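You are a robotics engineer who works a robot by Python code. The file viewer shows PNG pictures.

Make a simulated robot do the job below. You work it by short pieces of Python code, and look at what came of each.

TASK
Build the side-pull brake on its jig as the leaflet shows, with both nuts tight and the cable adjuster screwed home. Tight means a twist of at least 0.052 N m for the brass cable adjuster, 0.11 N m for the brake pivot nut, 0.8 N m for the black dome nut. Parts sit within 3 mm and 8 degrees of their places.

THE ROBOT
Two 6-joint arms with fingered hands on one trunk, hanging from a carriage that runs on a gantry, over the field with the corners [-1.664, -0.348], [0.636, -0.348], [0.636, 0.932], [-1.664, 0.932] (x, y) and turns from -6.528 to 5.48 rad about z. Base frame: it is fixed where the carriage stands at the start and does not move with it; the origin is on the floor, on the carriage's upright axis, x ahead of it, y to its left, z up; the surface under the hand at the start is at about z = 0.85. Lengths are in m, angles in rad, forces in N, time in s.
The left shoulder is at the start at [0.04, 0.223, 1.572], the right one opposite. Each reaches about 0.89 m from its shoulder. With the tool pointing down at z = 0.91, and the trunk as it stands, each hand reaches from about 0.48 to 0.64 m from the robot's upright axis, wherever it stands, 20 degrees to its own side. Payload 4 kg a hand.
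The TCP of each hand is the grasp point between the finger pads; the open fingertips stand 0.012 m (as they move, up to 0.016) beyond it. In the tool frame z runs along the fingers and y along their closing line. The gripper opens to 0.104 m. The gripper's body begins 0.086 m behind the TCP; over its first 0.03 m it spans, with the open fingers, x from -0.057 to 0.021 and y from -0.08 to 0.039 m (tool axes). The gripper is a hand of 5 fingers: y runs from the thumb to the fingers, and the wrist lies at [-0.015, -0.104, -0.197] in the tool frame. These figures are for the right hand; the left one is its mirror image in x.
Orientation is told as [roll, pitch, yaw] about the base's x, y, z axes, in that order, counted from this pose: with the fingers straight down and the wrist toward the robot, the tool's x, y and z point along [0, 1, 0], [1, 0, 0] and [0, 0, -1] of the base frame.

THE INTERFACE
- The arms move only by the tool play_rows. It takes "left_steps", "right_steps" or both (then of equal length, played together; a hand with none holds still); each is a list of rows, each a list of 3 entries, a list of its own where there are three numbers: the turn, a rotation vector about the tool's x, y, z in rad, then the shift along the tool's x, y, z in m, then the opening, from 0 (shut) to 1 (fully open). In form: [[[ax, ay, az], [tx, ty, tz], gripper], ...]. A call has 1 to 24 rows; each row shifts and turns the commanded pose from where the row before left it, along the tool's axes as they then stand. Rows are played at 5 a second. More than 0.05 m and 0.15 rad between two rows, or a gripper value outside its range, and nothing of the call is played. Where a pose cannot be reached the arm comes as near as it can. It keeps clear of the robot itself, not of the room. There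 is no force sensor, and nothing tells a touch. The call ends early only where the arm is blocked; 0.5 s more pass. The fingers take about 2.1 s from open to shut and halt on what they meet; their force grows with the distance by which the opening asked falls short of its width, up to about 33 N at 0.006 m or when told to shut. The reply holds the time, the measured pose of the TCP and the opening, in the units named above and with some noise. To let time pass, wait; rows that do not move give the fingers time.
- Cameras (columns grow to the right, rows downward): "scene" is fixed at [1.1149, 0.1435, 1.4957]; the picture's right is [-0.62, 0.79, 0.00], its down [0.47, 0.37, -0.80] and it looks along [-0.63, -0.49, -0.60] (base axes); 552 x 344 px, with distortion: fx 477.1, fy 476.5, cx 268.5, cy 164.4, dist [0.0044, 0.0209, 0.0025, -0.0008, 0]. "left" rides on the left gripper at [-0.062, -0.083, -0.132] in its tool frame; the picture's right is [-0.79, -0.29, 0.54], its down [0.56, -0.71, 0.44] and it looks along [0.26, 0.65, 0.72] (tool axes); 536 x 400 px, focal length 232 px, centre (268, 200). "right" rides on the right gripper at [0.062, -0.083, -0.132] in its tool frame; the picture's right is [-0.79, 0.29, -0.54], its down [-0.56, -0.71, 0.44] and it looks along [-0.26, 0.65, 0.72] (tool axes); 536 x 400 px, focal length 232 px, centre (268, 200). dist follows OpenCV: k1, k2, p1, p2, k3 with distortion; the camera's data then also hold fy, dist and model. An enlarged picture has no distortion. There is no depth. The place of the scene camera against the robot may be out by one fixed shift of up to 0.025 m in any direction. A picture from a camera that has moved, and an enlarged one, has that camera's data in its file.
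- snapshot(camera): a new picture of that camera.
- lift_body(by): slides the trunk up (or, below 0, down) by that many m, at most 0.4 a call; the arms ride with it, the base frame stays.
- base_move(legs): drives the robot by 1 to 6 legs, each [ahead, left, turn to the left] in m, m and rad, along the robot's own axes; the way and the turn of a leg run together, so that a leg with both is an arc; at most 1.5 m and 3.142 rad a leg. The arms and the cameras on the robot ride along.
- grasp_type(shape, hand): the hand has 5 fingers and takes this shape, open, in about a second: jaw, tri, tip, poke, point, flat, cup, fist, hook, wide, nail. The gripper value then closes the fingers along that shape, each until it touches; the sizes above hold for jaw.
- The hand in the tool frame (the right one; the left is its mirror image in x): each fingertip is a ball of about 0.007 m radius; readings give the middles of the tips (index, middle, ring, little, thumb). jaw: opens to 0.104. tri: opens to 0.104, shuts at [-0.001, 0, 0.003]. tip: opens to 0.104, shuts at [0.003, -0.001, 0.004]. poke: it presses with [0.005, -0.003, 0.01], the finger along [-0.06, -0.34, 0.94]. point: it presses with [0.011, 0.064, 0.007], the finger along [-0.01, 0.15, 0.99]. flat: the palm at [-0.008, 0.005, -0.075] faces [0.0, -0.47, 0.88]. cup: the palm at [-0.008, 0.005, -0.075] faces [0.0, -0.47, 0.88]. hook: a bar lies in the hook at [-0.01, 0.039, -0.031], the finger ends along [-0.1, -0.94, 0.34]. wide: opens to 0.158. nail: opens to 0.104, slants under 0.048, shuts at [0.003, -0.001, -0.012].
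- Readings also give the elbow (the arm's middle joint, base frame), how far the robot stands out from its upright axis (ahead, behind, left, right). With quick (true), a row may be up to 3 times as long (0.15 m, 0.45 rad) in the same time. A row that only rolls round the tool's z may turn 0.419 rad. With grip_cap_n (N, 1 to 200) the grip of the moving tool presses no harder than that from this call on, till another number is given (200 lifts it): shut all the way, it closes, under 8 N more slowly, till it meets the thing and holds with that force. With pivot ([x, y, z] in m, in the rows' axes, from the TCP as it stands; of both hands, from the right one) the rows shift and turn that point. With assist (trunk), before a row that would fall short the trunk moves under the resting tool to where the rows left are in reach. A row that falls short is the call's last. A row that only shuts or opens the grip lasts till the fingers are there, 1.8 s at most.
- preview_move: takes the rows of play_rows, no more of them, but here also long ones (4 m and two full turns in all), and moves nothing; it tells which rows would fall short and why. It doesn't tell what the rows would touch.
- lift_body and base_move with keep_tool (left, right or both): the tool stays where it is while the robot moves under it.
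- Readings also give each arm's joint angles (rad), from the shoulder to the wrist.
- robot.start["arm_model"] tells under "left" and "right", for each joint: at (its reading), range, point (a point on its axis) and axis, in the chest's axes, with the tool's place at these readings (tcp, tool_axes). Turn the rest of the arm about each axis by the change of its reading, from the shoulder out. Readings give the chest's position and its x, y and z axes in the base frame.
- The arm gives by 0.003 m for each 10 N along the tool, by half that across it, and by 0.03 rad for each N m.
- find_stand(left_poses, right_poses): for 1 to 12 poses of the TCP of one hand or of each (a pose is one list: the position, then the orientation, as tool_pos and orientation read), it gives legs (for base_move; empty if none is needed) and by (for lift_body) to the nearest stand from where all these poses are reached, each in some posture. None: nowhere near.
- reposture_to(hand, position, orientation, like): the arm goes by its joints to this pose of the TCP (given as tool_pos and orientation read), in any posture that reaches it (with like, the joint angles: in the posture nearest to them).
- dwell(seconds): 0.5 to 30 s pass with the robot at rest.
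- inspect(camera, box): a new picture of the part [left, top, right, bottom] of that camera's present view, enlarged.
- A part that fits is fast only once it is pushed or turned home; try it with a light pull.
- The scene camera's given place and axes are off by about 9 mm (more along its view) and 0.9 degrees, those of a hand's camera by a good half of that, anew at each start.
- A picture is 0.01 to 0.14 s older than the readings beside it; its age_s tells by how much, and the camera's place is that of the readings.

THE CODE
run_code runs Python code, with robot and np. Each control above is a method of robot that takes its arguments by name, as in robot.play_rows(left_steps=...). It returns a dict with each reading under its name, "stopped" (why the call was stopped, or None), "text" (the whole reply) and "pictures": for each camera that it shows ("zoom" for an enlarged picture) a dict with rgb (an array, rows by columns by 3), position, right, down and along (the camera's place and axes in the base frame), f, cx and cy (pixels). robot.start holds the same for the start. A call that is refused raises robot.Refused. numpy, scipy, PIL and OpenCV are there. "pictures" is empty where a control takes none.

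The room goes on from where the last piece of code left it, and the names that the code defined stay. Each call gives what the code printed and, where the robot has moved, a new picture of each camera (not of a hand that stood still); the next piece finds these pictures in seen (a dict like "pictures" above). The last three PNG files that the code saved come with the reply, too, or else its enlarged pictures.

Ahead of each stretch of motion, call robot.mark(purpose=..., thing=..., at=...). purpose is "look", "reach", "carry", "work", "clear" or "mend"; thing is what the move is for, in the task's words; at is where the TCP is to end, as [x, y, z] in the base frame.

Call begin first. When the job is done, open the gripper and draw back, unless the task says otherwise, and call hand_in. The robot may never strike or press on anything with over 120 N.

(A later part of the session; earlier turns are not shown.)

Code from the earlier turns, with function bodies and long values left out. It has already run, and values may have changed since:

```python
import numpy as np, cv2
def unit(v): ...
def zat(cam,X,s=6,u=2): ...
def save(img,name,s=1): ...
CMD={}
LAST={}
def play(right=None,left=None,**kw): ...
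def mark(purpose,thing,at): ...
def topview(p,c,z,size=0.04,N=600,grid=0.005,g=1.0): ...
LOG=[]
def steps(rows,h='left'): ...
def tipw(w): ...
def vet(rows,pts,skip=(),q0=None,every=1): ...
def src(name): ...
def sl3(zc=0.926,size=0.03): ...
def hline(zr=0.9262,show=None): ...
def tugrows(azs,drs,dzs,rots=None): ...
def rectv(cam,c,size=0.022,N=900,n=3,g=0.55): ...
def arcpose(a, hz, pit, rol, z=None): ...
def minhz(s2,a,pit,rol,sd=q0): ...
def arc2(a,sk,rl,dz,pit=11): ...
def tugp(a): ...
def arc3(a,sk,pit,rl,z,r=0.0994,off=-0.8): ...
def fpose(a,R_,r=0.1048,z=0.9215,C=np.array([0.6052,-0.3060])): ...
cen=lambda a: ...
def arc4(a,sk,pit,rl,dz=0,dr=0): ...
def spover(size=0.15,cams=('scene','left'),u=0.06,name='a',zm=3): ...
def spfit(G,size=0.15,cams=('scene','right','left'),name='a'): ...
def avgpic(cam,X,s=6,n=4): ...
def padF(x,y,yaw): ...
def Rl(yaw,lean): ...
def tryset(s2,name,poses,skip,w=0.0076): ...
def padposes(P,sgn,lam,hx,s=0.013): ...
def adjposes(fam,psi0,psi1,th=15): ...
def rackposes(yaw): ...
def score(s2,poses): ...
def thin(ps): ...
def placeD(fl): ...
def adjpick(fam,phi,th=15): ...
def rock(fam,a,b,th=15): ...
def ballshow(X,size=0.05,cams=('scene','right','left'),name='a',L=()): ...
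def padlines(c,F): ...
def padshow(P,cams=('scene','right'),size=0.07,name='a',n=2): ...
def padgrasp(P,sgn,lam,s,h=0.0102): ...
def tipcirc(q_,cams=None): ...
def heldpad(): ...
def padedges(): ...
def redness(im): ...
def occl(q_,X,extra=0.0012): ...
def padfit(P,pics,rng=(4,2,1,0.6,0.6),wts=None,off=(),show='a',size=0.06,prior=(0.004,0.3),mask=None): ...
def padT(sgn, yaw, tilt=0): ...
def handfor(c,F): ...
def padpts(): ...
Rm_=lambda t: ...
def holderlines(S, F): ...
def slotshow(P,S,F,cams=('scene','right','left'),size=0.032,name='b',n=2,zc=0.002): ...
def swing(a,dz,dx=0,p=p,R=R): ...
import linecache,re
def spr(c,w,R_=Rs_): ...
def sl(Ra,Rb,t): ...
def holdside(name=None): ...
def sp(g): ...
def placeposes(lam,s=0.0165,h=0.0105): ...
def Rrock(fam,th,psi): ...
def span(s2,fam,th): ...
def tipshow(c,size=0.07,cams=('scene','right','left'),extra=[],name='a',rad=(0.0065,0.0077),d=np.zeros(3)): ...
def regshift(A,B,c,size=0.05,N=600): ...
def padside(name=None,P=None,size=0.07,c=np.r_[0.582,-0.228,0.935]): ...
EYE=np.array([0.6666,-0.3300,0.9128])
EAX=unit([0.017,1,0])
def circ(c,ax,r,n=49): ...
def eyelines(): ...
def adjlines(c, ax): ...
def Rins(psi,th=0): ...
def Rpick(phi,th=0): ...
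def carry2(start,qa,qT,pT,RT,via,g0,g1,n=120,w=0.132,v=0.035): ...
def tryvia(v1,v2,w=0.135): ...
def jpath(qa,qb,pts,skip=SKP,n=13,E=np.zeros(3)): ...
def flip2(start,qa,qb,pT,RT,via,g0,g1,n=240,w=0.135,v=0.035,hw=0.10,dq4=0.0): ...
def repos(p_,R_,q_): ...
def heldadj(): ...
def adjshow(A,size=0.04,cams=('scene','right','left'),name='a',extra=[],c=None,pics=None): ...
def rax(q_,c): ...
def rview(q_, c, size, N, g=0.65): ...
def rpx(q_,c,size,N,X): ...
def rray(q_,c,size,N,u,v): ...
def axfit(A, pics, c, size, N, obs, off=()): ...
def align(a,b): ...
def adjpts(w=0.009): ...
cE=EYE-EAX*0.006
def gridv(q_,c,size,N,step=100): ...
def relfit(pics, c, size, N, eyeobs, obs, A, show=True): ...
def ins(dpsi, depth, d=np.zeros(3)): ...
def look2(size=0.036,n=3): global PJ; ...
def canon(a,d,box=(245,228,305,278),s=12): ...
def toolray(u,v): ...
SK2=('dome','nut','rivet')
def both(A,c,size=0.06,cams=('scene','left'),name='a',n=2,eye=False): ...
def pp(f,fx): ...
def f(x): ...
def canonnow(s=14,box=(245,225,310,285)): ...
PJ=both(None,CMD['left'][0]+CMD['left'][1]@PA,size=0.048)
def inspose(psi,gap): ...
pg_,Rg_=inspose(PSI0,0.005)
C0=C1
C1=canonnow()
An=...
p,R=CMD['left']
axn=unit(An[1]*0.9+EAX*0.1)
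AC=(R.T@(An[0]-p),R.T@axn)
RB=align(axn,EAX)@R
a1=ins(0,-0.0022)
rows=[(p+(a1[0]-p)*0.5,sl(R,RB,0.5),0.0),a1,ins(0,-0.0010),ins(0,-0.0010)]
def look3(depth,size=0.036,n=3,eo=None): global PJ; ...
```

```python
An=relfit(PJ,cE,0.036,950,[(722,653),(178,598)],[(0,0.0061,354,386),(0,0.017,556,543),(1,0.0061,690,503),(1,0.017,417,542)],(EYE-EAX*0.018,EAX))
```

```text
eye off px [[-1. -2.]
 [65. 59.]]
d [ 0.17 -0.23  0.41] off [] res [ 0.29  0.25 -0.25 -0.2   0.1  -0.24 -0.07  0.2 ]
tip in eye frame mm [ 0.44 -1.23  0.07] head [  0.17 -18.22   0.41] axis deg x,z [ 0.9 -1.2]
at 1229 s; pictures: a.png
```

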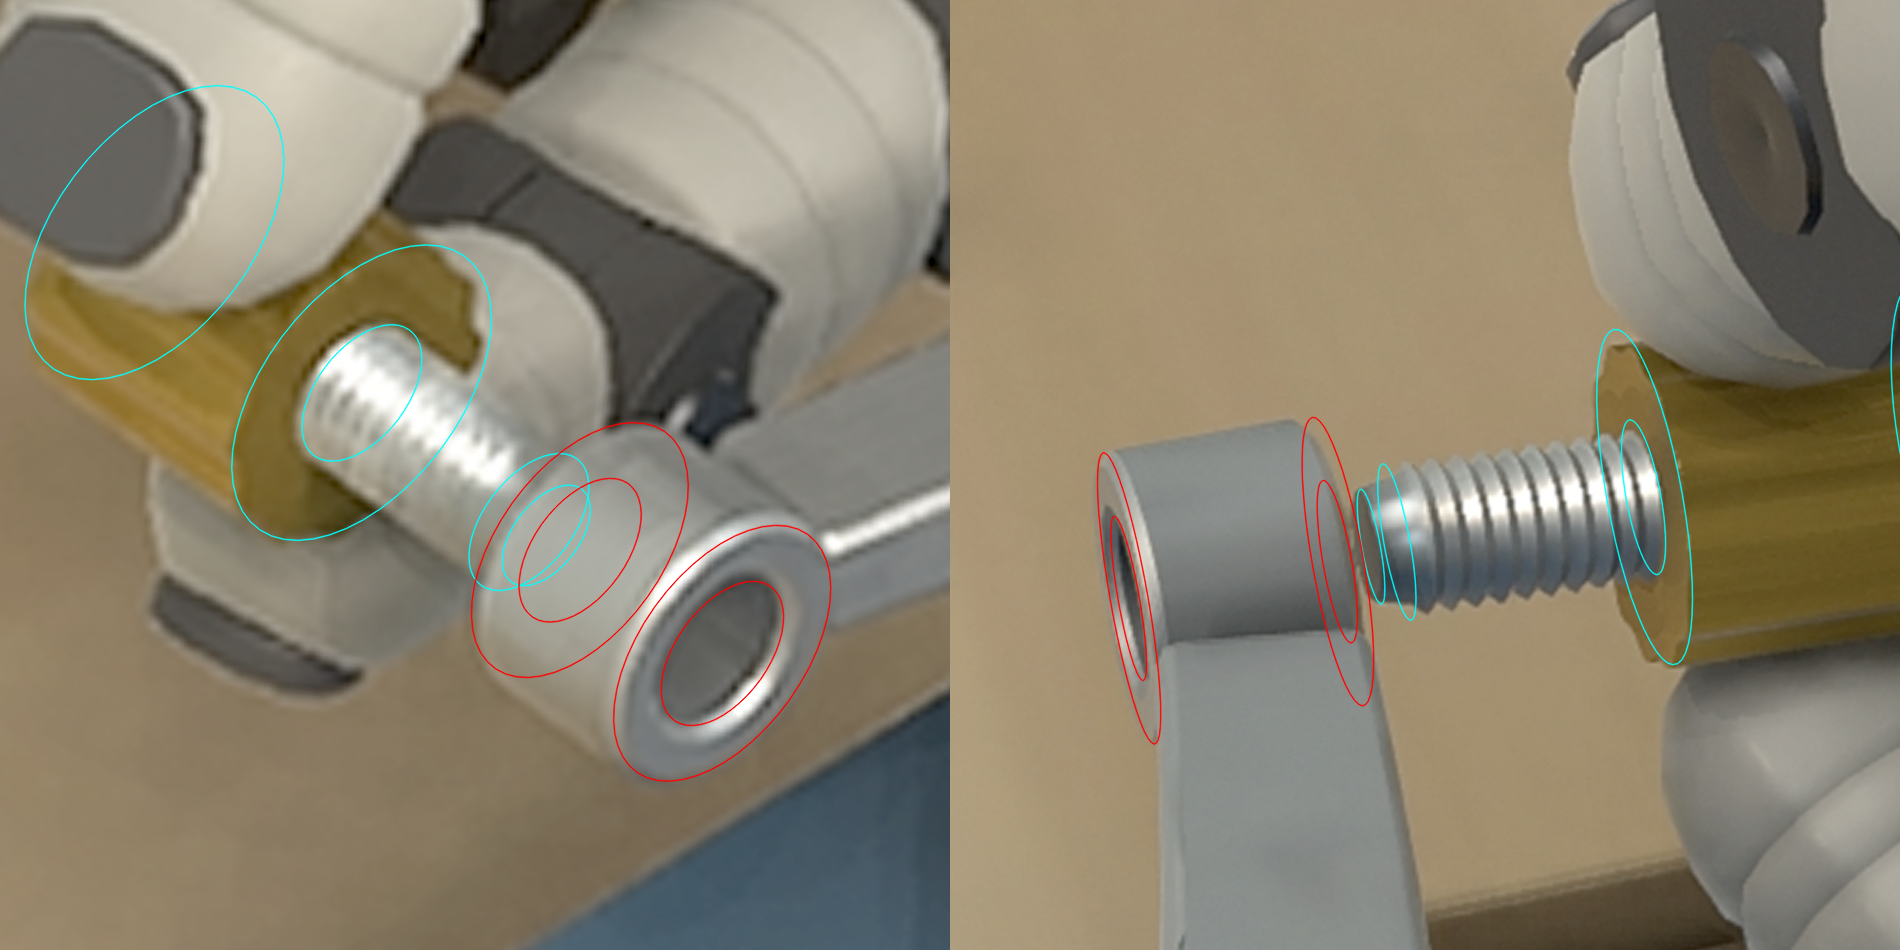

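```python
DL=np.array([-0.0003,0,-0.00015])
C0=canonnow(); rows=[ins(0,x,DL) for x in (-0.0004,0.0002,0.0008,0.0012,0.0012)]
r=play(left=rows); print(LAST['left_width'],np.array(LAST['left_fingertips'])[[0,4]]); C1=canonnow(); save(np.hstack([C0,C1]),'b'); look2(n=2)
```

```text
left t=1230.0 pos [ 0.6632 -0.353   0.9129] rpy [  32.4   66.9 -132.4] w 0.0138 err mm [-1.4  0.8 -0.3] deg [-0.28  0.23 -0.21] q [ 0.35  0.11  0.92 -0.46 -1.54 -0.73] zc 1.4728
0.0138 [[-0.0056  0.0096  0.0032]
 [ 0.0002 -0.0107  0.0015]]
at 1230 s; pictures: scene, b.png, a.png
```

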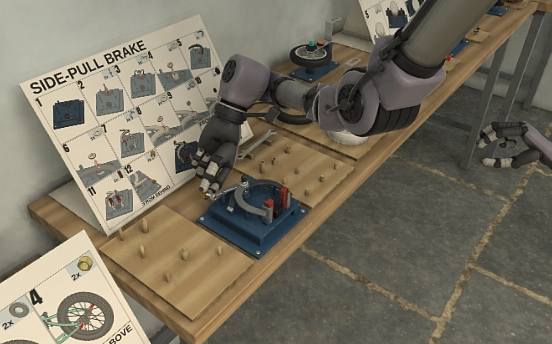

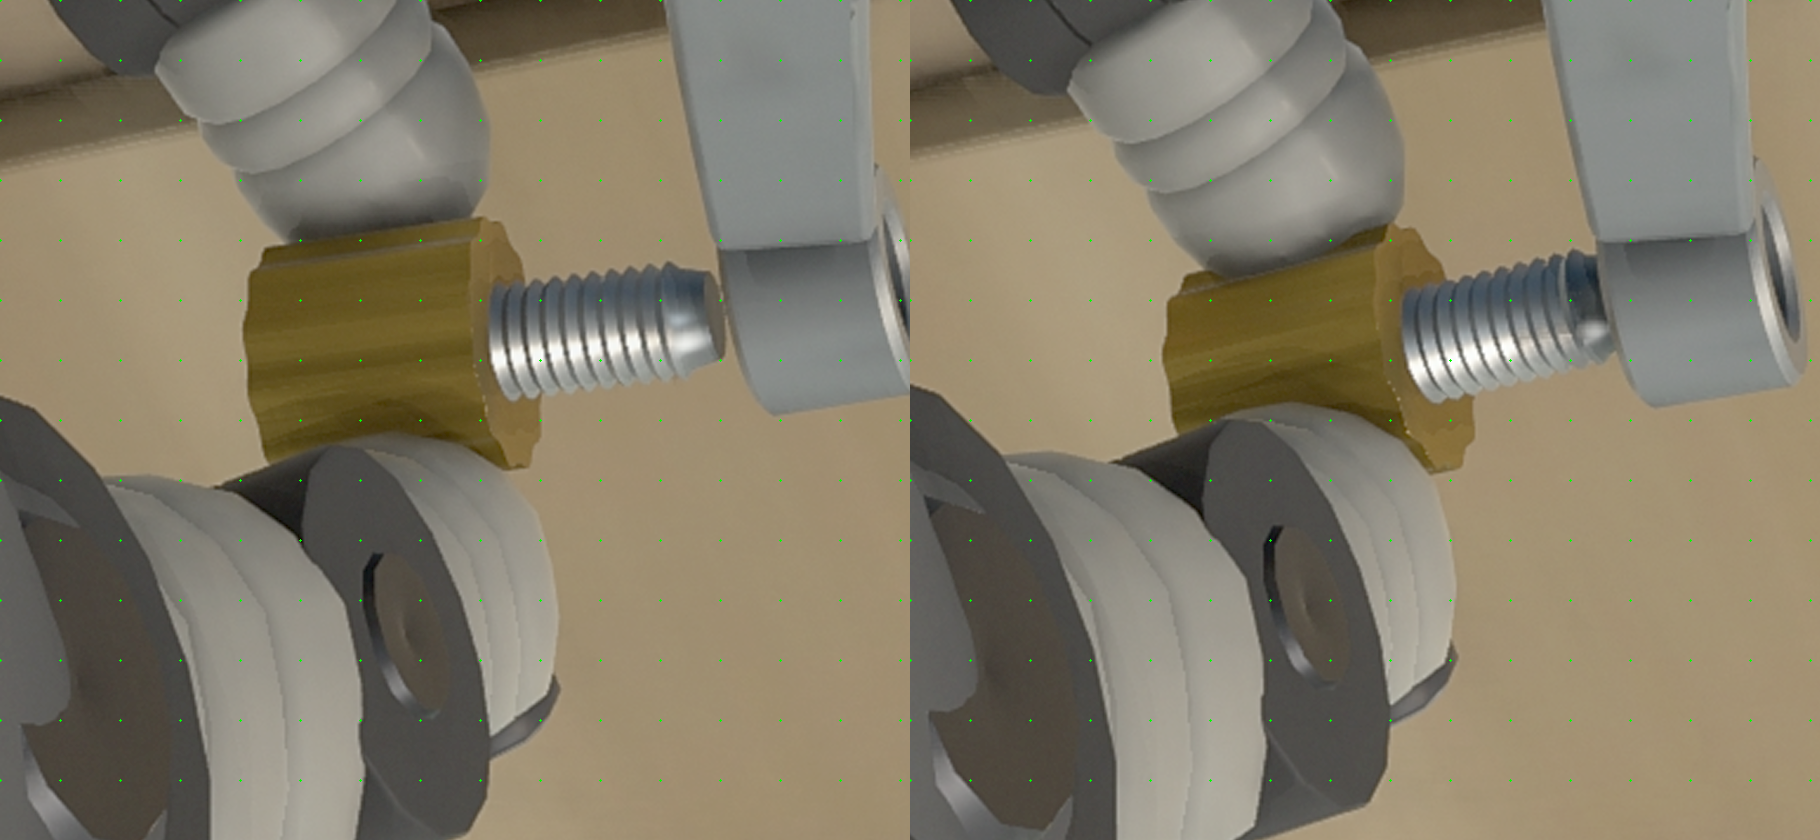

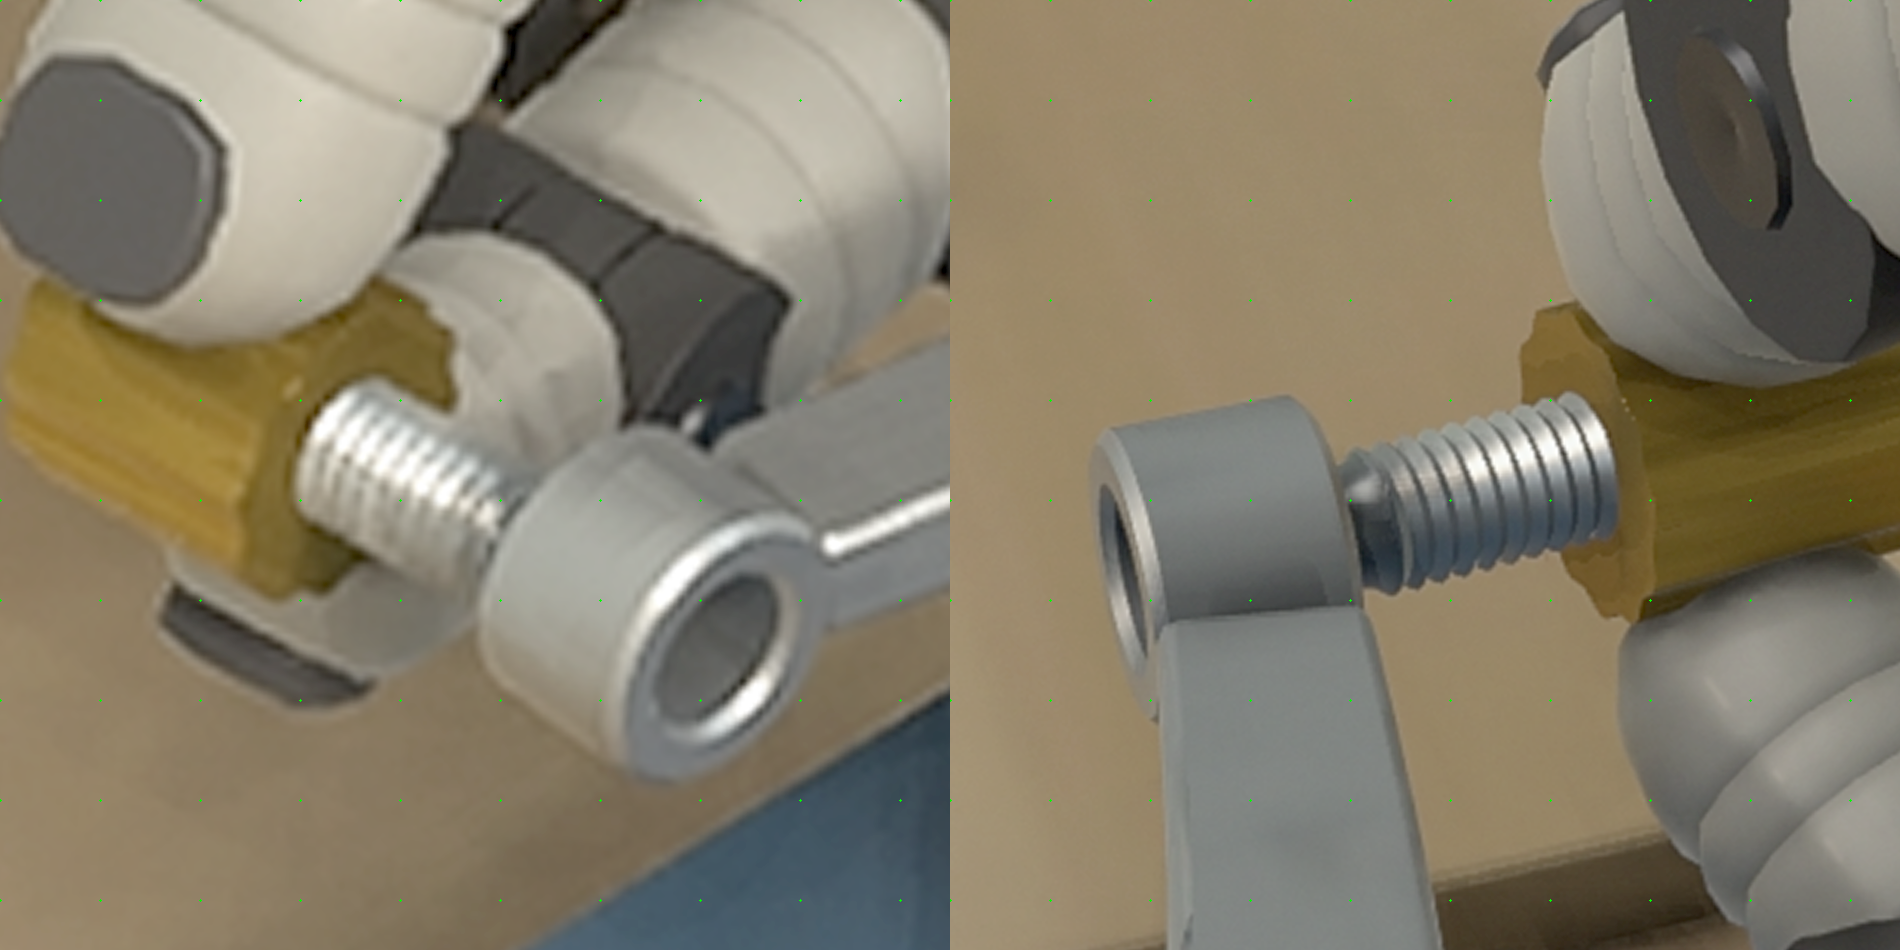

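```python
An=relfit(PJ,cE,0.036,950,[(722,653),(175,574)],[(0,0.0061,348,440),(0,0.017,570,565),(1,0.0061,635,464),(1,0.017,359,537)],(EYE-EAX*0.016,EAX))
p,R=CMD['left']; print('shift in the hand, tool axes mm',((R.T@(An[0]-p)-AC[0])*1000).round(2),'axis',(R.T@An[1]).round(3),AC[1].round(3))
for e in LOG[-7:]: print(e.get('left_width'),np.array(e['left_fingertips'])[[0,4]].round(4).tolist())
print(r['text'])
```

```text
eye off px [[-1. -2.]
 [61. 31.]]
d [ 2.7  -0.6  -0.25] off [] res [ 0.3   0.17  0.05  0.17 -0.06 -0.16  0.41 -0.18]
tip in eye frame mm [ 0.72  0.33 -0.36] head [  2.71 -16.55  -0.25] axis deg x,z [-6.7 -0.3]
shift in the hand, tool axes mm [ 1.6  -0.46  2.62] axis [-0.959 -0.253  0.125] [-0.928 -0.291  0.232]
0.0224 [[-0.0074, 0.0168, 0.0042], [0.0007, -0.0176, 0.0036]]
0.0181 [[-0.0068, 0.0145, 0.004], [-0.0003, -0.0175, 0.0029]]
0.0169 [[-0.0075, 0.0115, 0.003], [-0.0002, -0.0126, 0.002]]
0.0169 [[-0.0075, 0.0115, 0.003], [-0.0002, -0.0126, 0.002]]
0.0169 [[-0.006, 0.0107, 0.0027], [-0.0002, -0.0126, 0.002]]
0.0148 [[-0.006, 0.0107, 0.0027], [-0.0002, -0.0126, 0.002]]
0.0138 [[-0.0056, 0.0096, 0.0032], [0.0002, -0.0107, 0.0015]]
time_s: 1230.0
left_tool_pos: [0.6645, -0.3537, 0.9133]
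left_orientation: [0.564, 1.167, -2.313]
left_width: 0.0138
left_shape: tip
left_fingertips: [[-0.0056, 0.0096, 0.0032], [0.0097, -0.0028, -0.0553], [0.0272, -0.0058, -0.0622], [0.0417, -0.0091, -0.068], [0.0002, -0.0107, 0.0015]]
left_joint angles: [0.354, 0.112, 0.0, 0.925, -0.456, -1.543, -0.728]
left_elbow: [0.5766, -0.0841, 1.161]
right_tool_pos: [0.1852, 0.0097, 0.8956]
right_orientation: [0.529, -1.052, -1.632]
right_width: 0.0283
right_shape: tri
right_fingertips: [[0.0067, 0.0222, 0.0044], [-0.01, 0.0213, 0.0042], [-0.0254, -0.0067, -0.0562], [-0.0424, -0.0095, -0.0622], [0.0004, -0.0224, 0.0027]]
right_joint angles: [-0.335, 0.255, 0.0, 1.182, 2.461, -1.244, -2.178]
right_elbow: [0.1644, 0.3739, 1.1482]
left joints allow a turn about the tool's z of: [0.524, -1.745]
trunk travel left (down, up): [-0.646, 0.154]
robot x, y, heading: [0.4264, 0.1948, -2.026]
stands out: [0.527, 0.113, 0.477, 0.4]
chest position: [0.424, 0.1991, 1.4728]
chest axes: [[-0.4407, -0.8976, 0.0], [0.8976, -0.4407, 0.0], [0.0, 0.0, 1.0]]
at 1230 s; pictures: a.png
```

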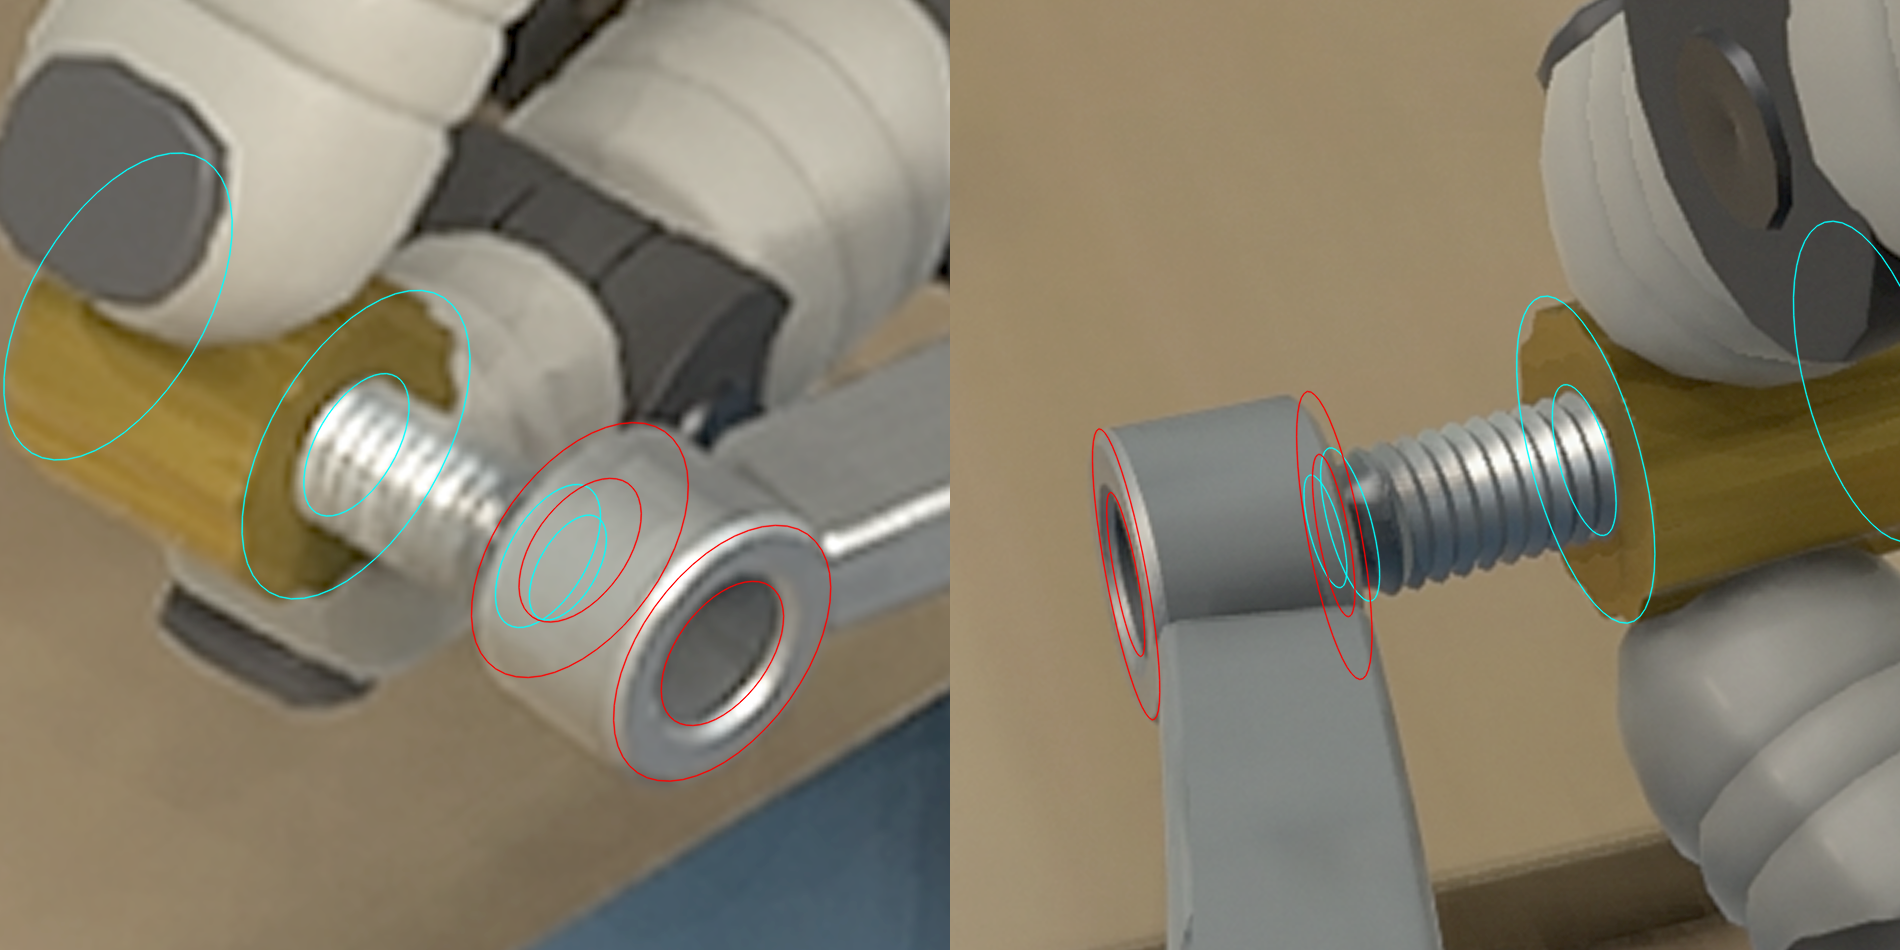

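```python
p,R=CMD['left']
AC=(R.T@(An[0]-p)+[0,0,0.0003],R.T@An[1]); RB=align(An[1],EAX)@R
rows=[ins(0,0.0007),ins(3,0.0017)]+[ins(a,d) for a,d in zip(np.linspace(11,97,12),np.linspace(0.0021,0.0028,12))]
q_=vet(rows,lambda g:tipw(0.008),skip=SK2,every=3); assert steps([(p,R,0)]+rows)[1]<0.149
C0=C1; r=play(left=rows,grip_cap_n=1.3); print(LAST['left_width'],np.array(LAST['left_fingertips'])[[0,4]]); C1=canonnow(); save(np.hstack([C0,C1]),'b'); look2(n=2)
```

```text
14 rows, step [0.004 0.14 ] min margin 0.27 q end [ 0.2   0.74  0.81  1.89 -1.42 -1.65]
  clear [(10.3, 'plate'), (10.6, 'eye'), (10.2, 'eye'), (10.3, 'eye'), (10.3, 'eye')]
left t=1233.3 pos [ 0.6674 -0.3513  0.9193] rpy [ -13.9  -23.8 -165. ] w 0.0001 err mm [-0.1 -0.3  1.3] deg [-0.11  0.31 -0.06] q [ 0.22  0.74  0.78  1.88 -1.44 -1.66] zc 1.4729
0.0001 [[-0.0063  0.0048  0.0045]
 [ 0.0004 -0.006   0.0023]]
at 1233 s; pictures: scene, left, b.png, a.png
```

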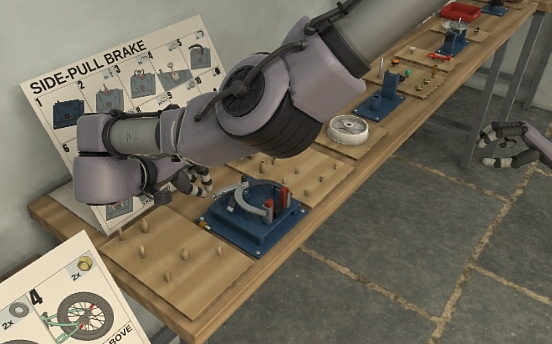

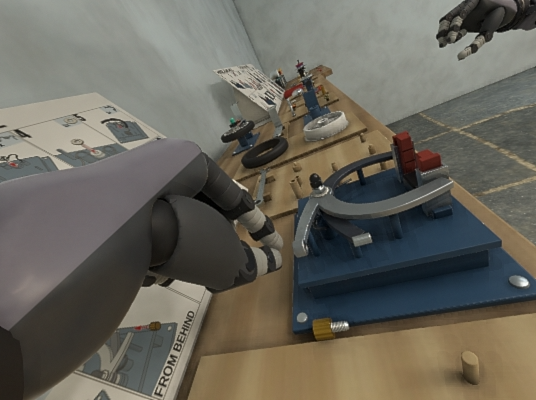

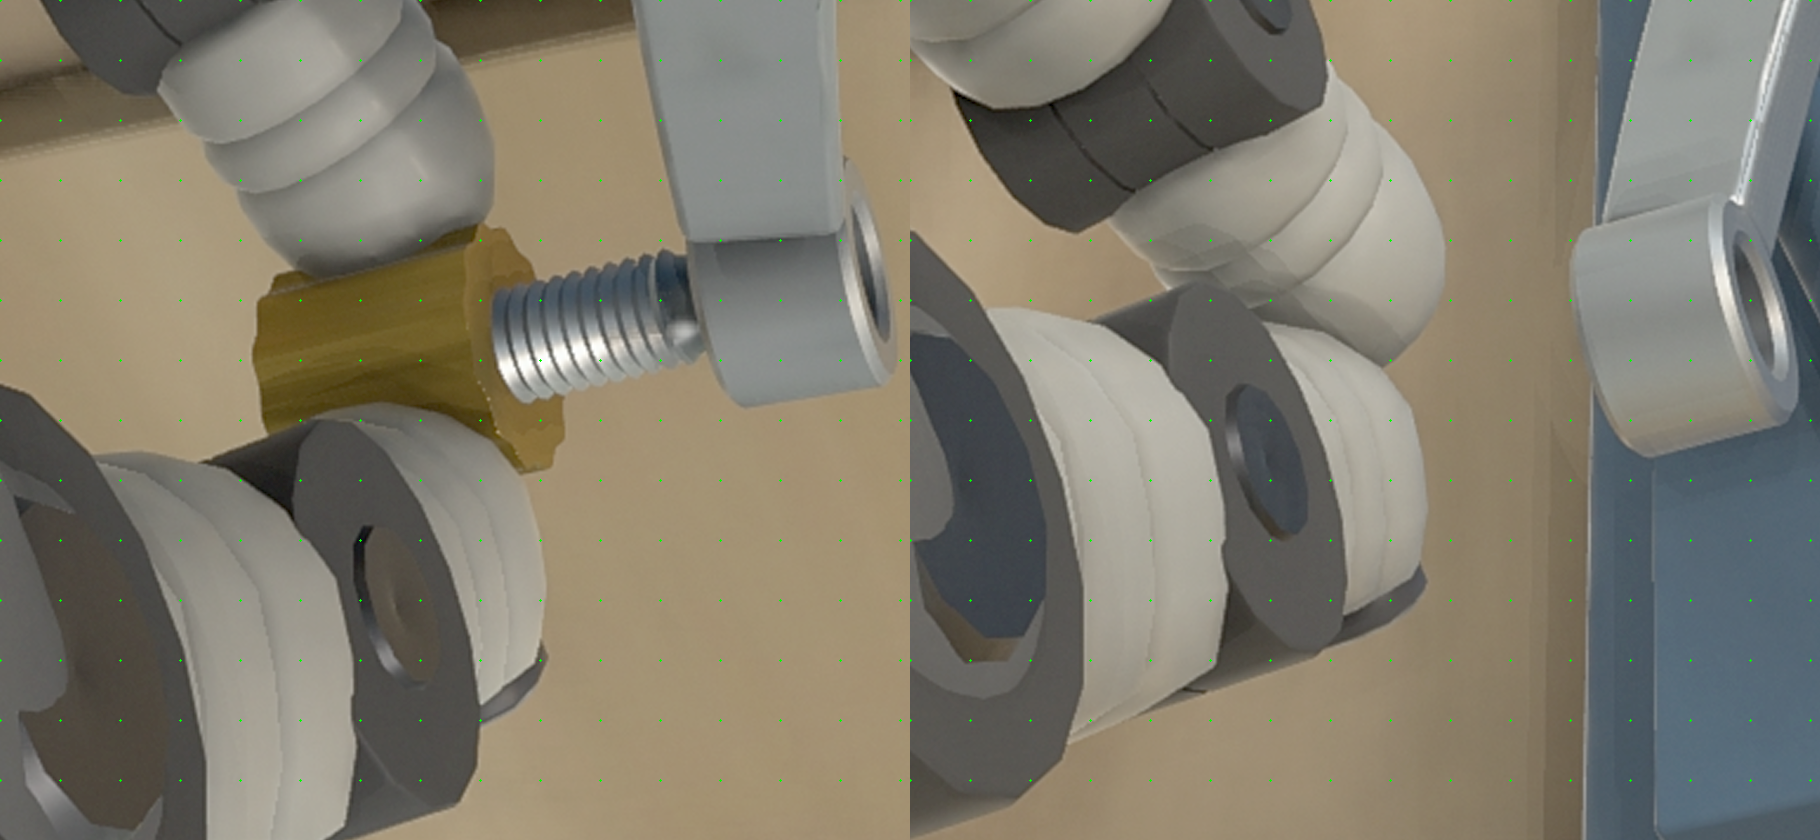

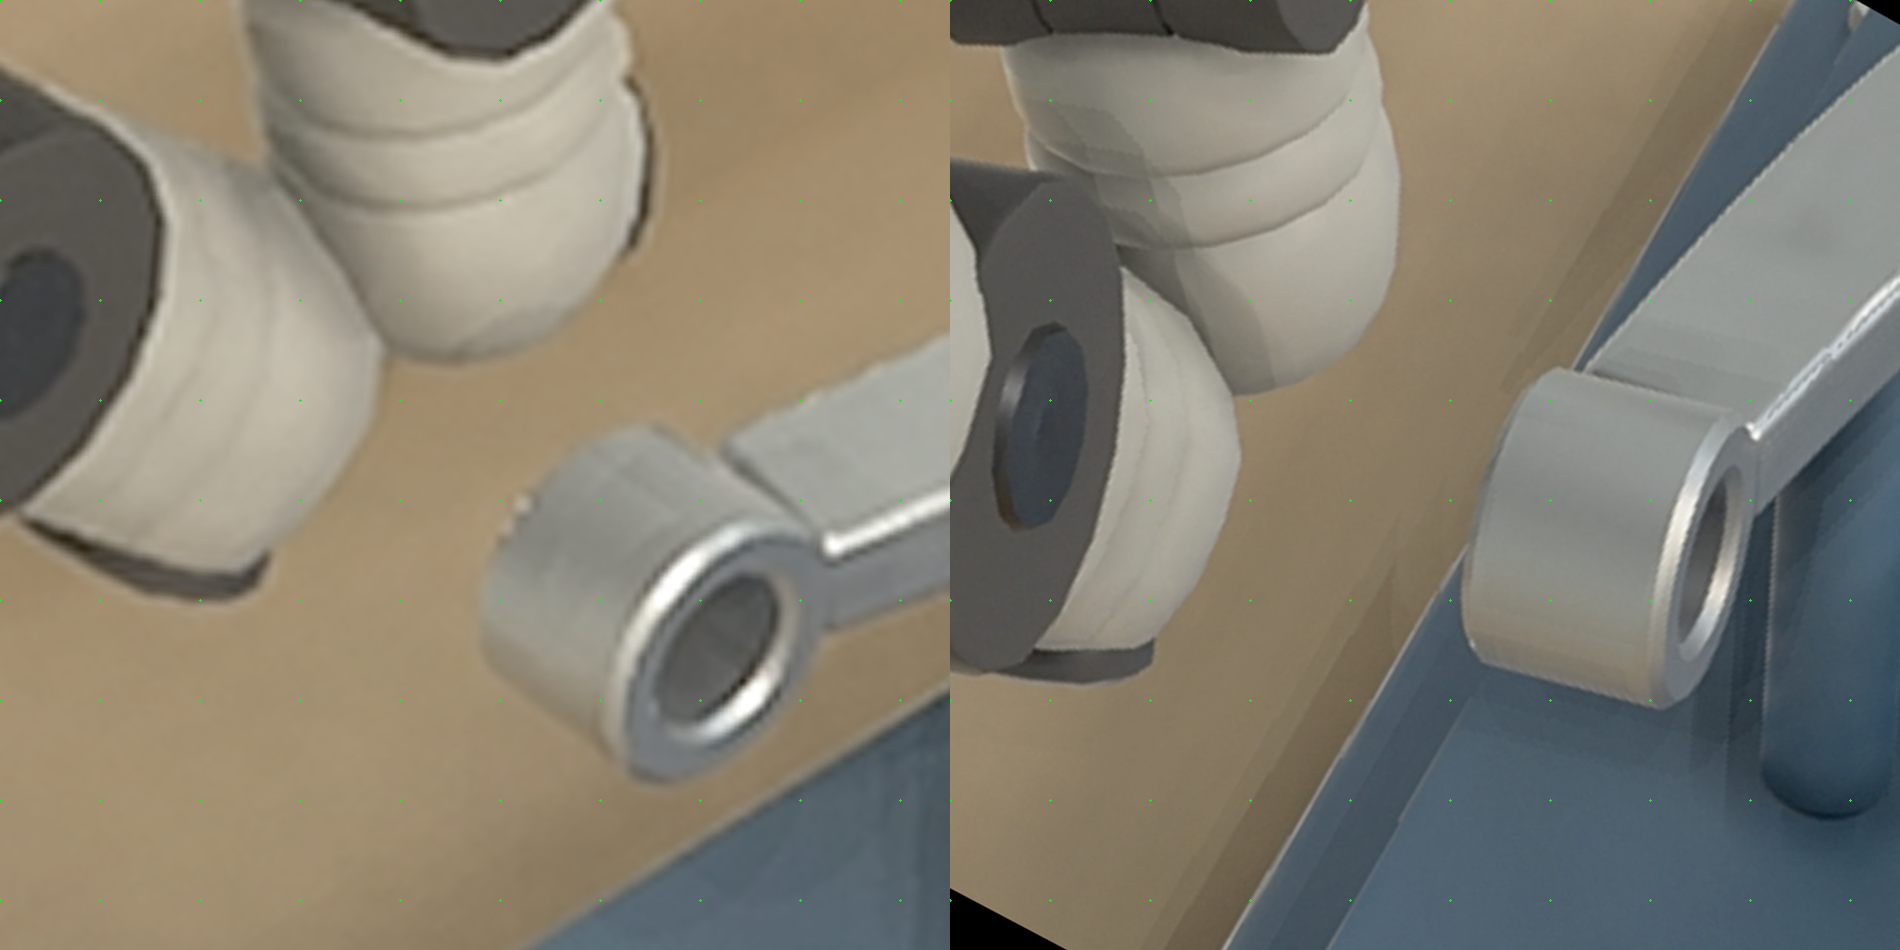

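```python
cf=np.r_[0.693,-0.33,0.860]
Pq=[avgpic('scene',cf,6,4),zat('left',cf,3,2)]
save(np.hstack([rview(Pq[0],cf,0.07,950),rview(Pq[1],cf,0.07,950)]),'a')
save(np.hstack([topview(Pq[0],cf[:2],0.8565,0.06,950,0.005,0.7),topview(Pq[1],cf[:2],0.8565,0.06,950,0.005,0.7)]),'b')
```

```text
at 1233 s; pictures: a.png, b.png
```

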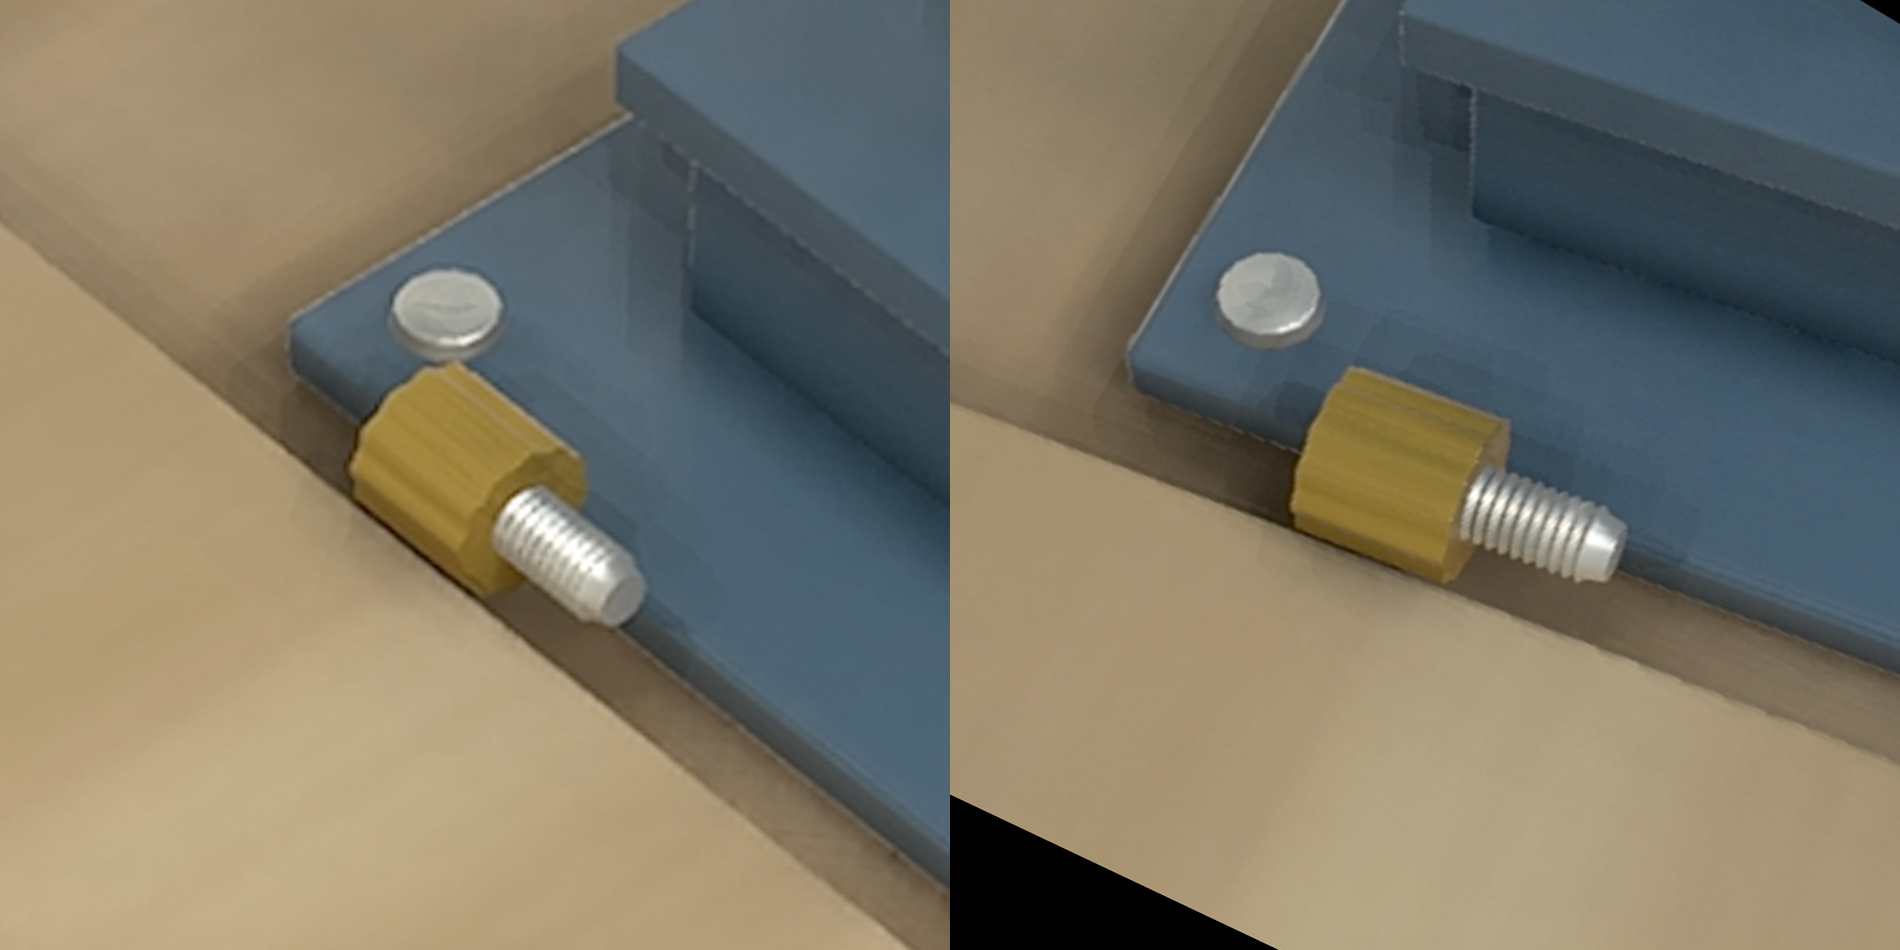

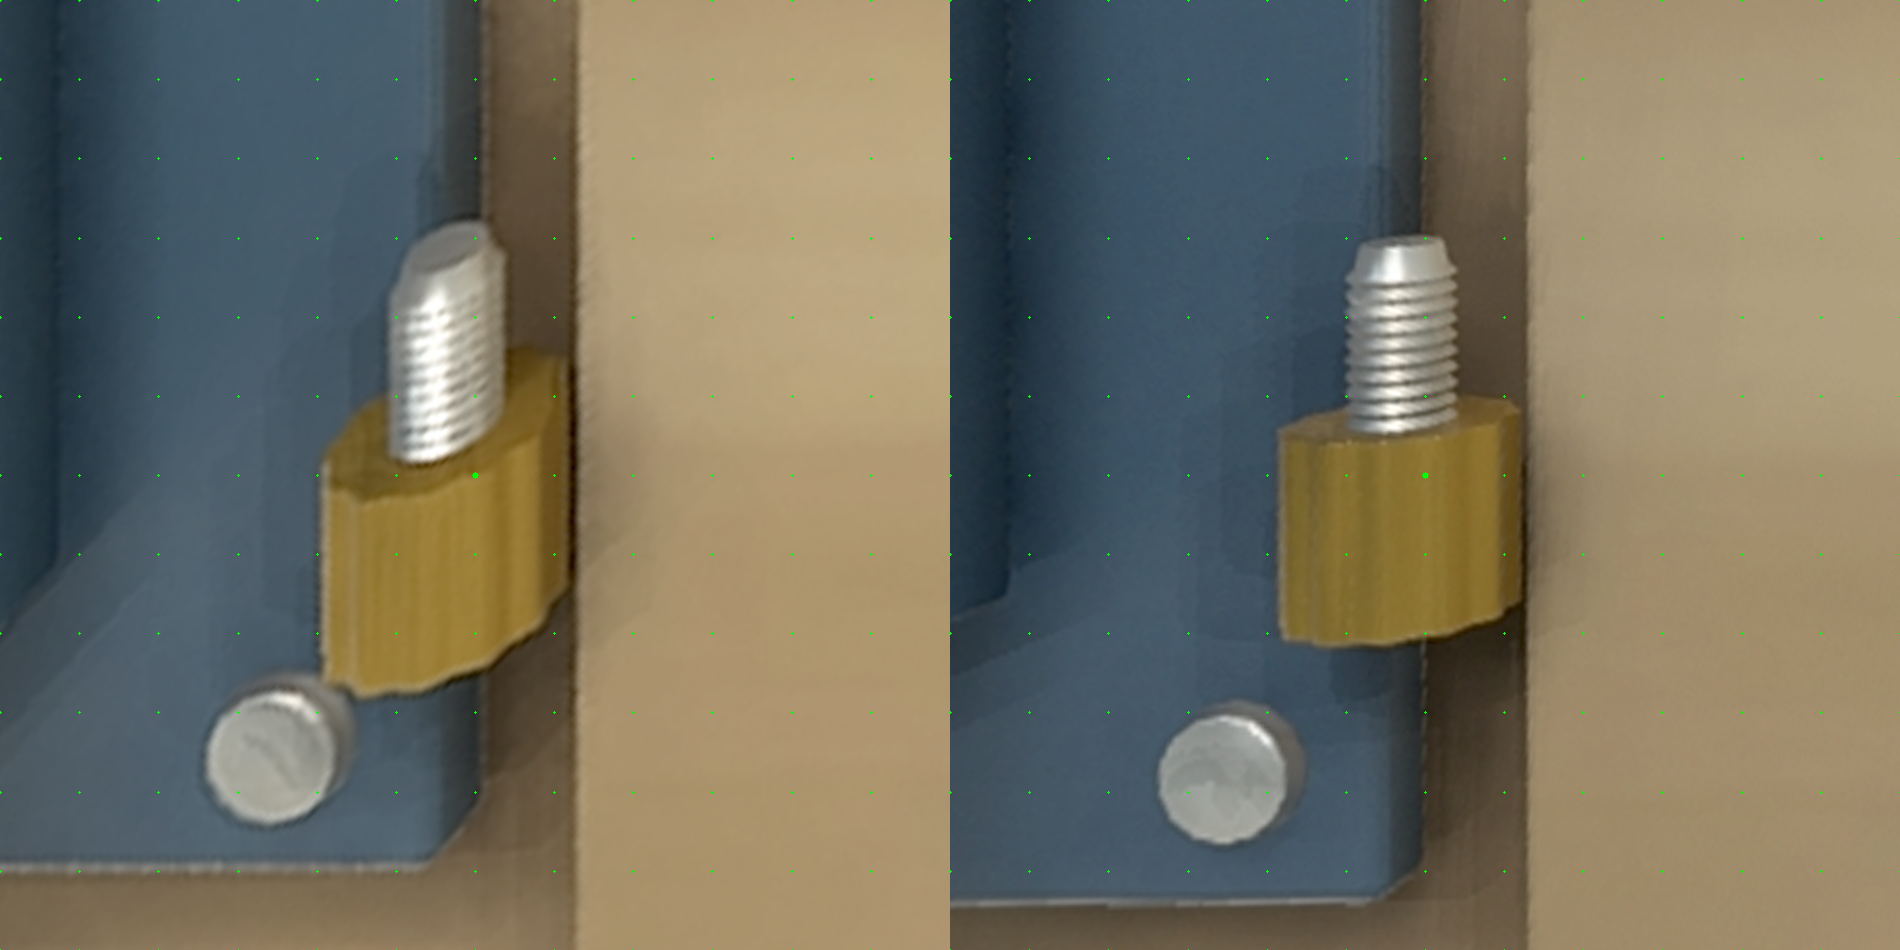

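```python
print(src('nailpts')); print(src('tripts')); print(src('pointpts'))
L=[(e['left_width'],e['left_fingertips'][0],e['left_fingertips'][4],e['left_fingertips'][1]) for e in LOG if e.get('left_shape')=='nail' and 'left_fingertips' in e]
for w0 in (0.002,0.005,0.008,0.011,0.014,0.018,0.022,0.027):
    s_=[x for x in L if abs(x[0]-w0)<0.0015]
    if s_: print(w0,len(s_),np.mean([x[0] for x in s_]).round(4),np.median([x[1] for x in s_],0).round(4),np.median([x[2] for x in s_],0).round(4),np.median([x[3] for x in s_],0).round(4))
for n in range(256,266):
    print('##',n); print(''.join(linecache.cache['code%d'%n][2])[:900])
```

```text
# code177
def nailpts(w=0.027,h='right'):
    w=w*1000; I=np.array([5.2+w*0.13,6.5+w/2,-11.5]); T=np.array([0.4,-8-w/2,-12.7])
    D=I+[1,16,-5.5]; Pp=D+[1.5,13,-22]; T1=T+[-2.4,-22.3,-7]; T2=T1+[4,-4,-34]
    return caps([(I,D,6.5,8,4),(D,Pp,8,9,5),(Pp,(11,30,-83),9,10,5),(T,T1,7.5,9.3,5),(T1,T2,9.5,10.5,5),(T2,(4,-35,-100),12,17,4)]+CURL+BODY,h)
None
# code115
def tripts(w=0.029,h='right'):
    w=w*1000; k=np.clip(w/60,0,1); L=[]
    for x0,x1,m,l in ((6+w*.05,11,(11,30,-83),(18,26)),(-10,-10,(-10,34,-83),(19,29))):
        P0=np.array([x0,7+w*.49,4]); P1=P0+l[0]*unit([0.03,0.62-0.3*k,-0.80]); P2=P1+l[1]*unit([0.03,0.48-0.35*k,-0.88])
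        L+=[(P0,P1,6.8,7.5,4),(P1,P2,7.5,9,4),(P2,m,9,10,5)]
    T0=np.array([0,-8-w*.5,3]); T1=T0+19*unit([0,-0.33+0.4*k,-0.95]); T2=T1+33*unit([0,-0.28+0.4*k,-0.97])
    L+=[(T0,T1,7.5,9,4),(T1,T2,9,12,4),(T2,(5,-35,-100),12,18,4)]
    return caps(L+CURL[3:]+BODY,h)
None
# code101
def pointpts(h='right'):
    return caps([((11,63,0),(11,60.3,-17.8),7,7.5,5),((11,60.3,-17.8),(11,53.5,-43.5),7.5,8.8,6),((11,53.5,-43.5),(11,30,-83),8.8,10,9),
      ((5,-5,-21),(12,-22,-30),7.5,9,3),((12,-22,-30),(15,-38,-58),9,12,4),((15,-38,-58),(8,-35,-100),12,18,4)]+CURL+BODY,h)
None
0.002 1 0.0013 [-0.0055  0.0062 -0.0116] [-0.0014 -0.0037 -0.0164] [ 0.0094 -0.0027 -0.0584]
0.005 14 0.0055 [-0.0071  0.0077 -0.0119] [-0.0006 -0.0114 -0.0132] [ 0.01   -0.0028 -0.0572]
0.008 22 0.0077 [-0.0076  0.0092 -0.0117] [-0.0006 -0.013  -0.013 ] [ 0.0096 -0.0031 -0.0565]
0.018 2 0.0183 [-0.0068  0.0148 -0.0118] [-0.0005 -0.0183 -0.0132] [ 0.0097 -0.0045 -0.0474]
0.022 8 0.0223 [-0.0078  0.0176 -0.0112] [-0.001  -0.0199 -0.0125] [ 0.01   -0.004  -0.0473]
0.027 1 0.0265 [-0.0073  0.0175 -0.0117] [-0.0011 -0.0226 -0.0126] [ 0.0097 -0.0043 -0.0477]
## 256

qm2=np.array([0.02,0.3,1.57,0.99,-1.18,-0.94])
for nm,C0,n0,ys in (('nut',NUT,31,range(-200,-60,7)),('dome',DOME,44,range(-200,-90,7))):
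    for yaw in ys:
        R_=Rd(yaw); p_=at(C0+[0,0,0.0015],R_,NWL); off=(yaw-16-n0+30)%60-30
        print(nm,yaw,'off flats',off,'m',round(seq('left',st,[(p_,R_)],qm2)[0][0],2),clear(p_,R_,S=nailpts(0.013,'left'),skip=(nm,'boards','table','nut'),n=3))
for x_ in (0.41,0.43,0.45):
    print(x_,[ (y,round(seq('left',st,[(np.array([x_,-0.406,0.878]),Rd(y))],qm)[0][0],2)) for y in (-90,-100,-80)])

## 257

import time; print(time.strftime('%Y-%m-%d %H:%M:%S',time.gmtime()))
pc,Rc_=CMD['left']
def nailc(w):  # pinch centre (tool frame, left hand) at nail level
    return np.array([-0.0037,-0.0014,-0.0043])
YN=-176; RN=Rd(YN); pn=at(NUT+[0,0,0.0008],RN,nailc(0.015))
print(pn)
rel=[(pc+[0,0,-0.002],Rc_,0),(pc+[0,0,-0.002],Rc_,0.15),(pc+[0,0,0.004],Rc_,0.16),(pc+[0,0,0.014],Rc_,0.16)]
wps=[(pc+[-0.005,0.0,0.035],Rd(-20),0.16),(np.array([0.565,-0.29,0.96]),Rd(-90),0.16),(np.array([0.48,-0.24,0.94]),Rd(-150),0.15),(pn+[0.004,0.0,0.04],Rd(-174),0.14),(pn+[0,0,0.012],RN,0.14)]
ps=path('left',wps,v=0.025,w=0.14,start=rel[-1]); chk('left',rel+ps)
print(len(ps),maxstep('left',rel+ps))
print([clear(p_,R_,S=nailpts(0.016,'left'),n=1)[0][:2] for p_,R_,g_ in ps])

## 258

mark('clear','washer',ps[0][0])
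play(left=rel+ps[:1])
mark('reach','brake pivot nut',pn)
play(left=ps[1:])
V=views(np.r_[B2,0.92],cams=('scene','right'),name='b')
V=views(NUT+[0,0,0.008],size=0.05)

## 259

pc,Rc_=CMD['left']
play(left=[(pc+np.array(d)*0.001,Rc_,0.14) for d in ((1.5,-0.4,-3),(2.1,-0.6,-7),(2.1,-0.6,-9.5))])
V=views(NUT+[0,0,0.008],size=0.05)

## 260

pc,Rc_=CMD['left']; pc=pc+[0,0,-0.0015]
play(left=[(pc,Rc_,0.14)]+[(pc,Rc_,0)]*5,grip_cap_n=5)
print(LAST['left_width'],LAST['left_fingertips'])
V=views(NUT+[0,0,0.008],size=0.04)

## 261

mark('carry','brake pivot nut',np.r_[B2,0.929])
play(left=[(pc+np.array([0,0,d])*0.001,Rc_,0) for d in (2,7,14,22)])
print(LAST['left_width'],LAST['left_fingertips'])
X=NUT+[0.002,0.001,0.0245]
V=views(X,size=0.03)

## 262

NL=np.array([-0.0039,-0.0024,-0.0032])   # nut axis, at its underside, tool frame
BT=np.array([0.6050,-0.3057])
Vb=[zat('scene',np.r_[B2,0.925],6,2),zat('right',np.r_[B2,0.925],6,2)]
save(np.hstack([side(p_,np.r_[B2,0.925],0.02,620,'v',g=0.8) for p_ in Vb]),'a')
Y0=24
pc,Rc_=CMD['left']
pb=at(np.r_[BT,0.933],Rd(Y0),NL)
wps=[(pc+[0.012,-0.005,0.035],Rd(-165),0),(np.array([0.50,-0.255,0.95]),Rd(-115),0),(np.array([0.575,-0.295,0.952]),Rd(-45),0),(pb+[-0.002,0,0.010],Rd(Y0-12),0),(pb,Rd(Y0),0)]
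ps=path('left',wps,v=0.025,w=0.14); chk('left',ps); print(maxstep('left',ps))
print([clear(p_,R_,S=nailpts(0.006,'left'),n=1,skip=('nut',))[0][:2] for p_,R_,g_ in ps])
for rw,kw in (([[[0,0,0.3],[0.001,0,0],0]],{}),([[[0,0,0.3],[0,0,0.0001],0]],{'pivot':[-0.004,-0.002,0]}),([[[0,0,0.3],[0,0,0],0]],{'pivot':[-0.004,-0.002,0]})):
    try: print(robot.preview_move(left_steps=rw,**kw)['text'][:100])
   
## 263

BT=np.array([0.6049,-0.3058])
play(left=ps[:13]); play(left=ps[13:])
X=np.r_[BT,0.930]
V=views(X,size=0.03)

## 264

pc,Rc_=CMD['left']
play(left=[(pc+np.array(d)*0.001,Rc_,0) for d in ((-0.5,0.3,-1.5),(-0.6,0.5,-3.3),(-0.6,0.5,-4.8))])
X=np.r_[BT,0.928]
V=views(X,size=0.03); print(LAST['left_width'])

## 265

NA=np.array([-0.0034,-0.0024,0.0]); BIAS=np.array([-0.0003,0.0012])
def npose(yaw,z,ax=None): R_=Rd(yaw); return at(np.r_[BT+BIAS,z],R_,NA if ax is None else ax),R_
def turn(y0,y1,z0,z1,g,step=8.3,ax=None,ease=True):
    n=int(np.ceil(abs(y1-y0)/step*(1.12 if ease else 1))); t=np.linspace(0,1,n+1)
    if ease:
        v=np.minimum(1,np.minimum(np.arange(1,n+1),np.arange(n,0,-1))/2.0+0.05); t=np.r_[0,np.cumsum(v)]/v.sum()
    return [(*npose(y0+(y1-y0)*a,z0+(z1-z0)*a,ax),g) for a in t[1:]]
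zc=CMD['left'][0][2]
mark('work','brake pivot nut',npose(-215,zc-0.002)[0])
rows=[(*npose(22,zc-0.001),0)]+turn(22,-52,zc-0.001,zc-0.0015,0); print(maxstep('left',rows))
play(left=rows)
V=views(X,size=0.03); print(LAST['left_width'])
at 1233 s; pictures: none, as the robot has not moved
```

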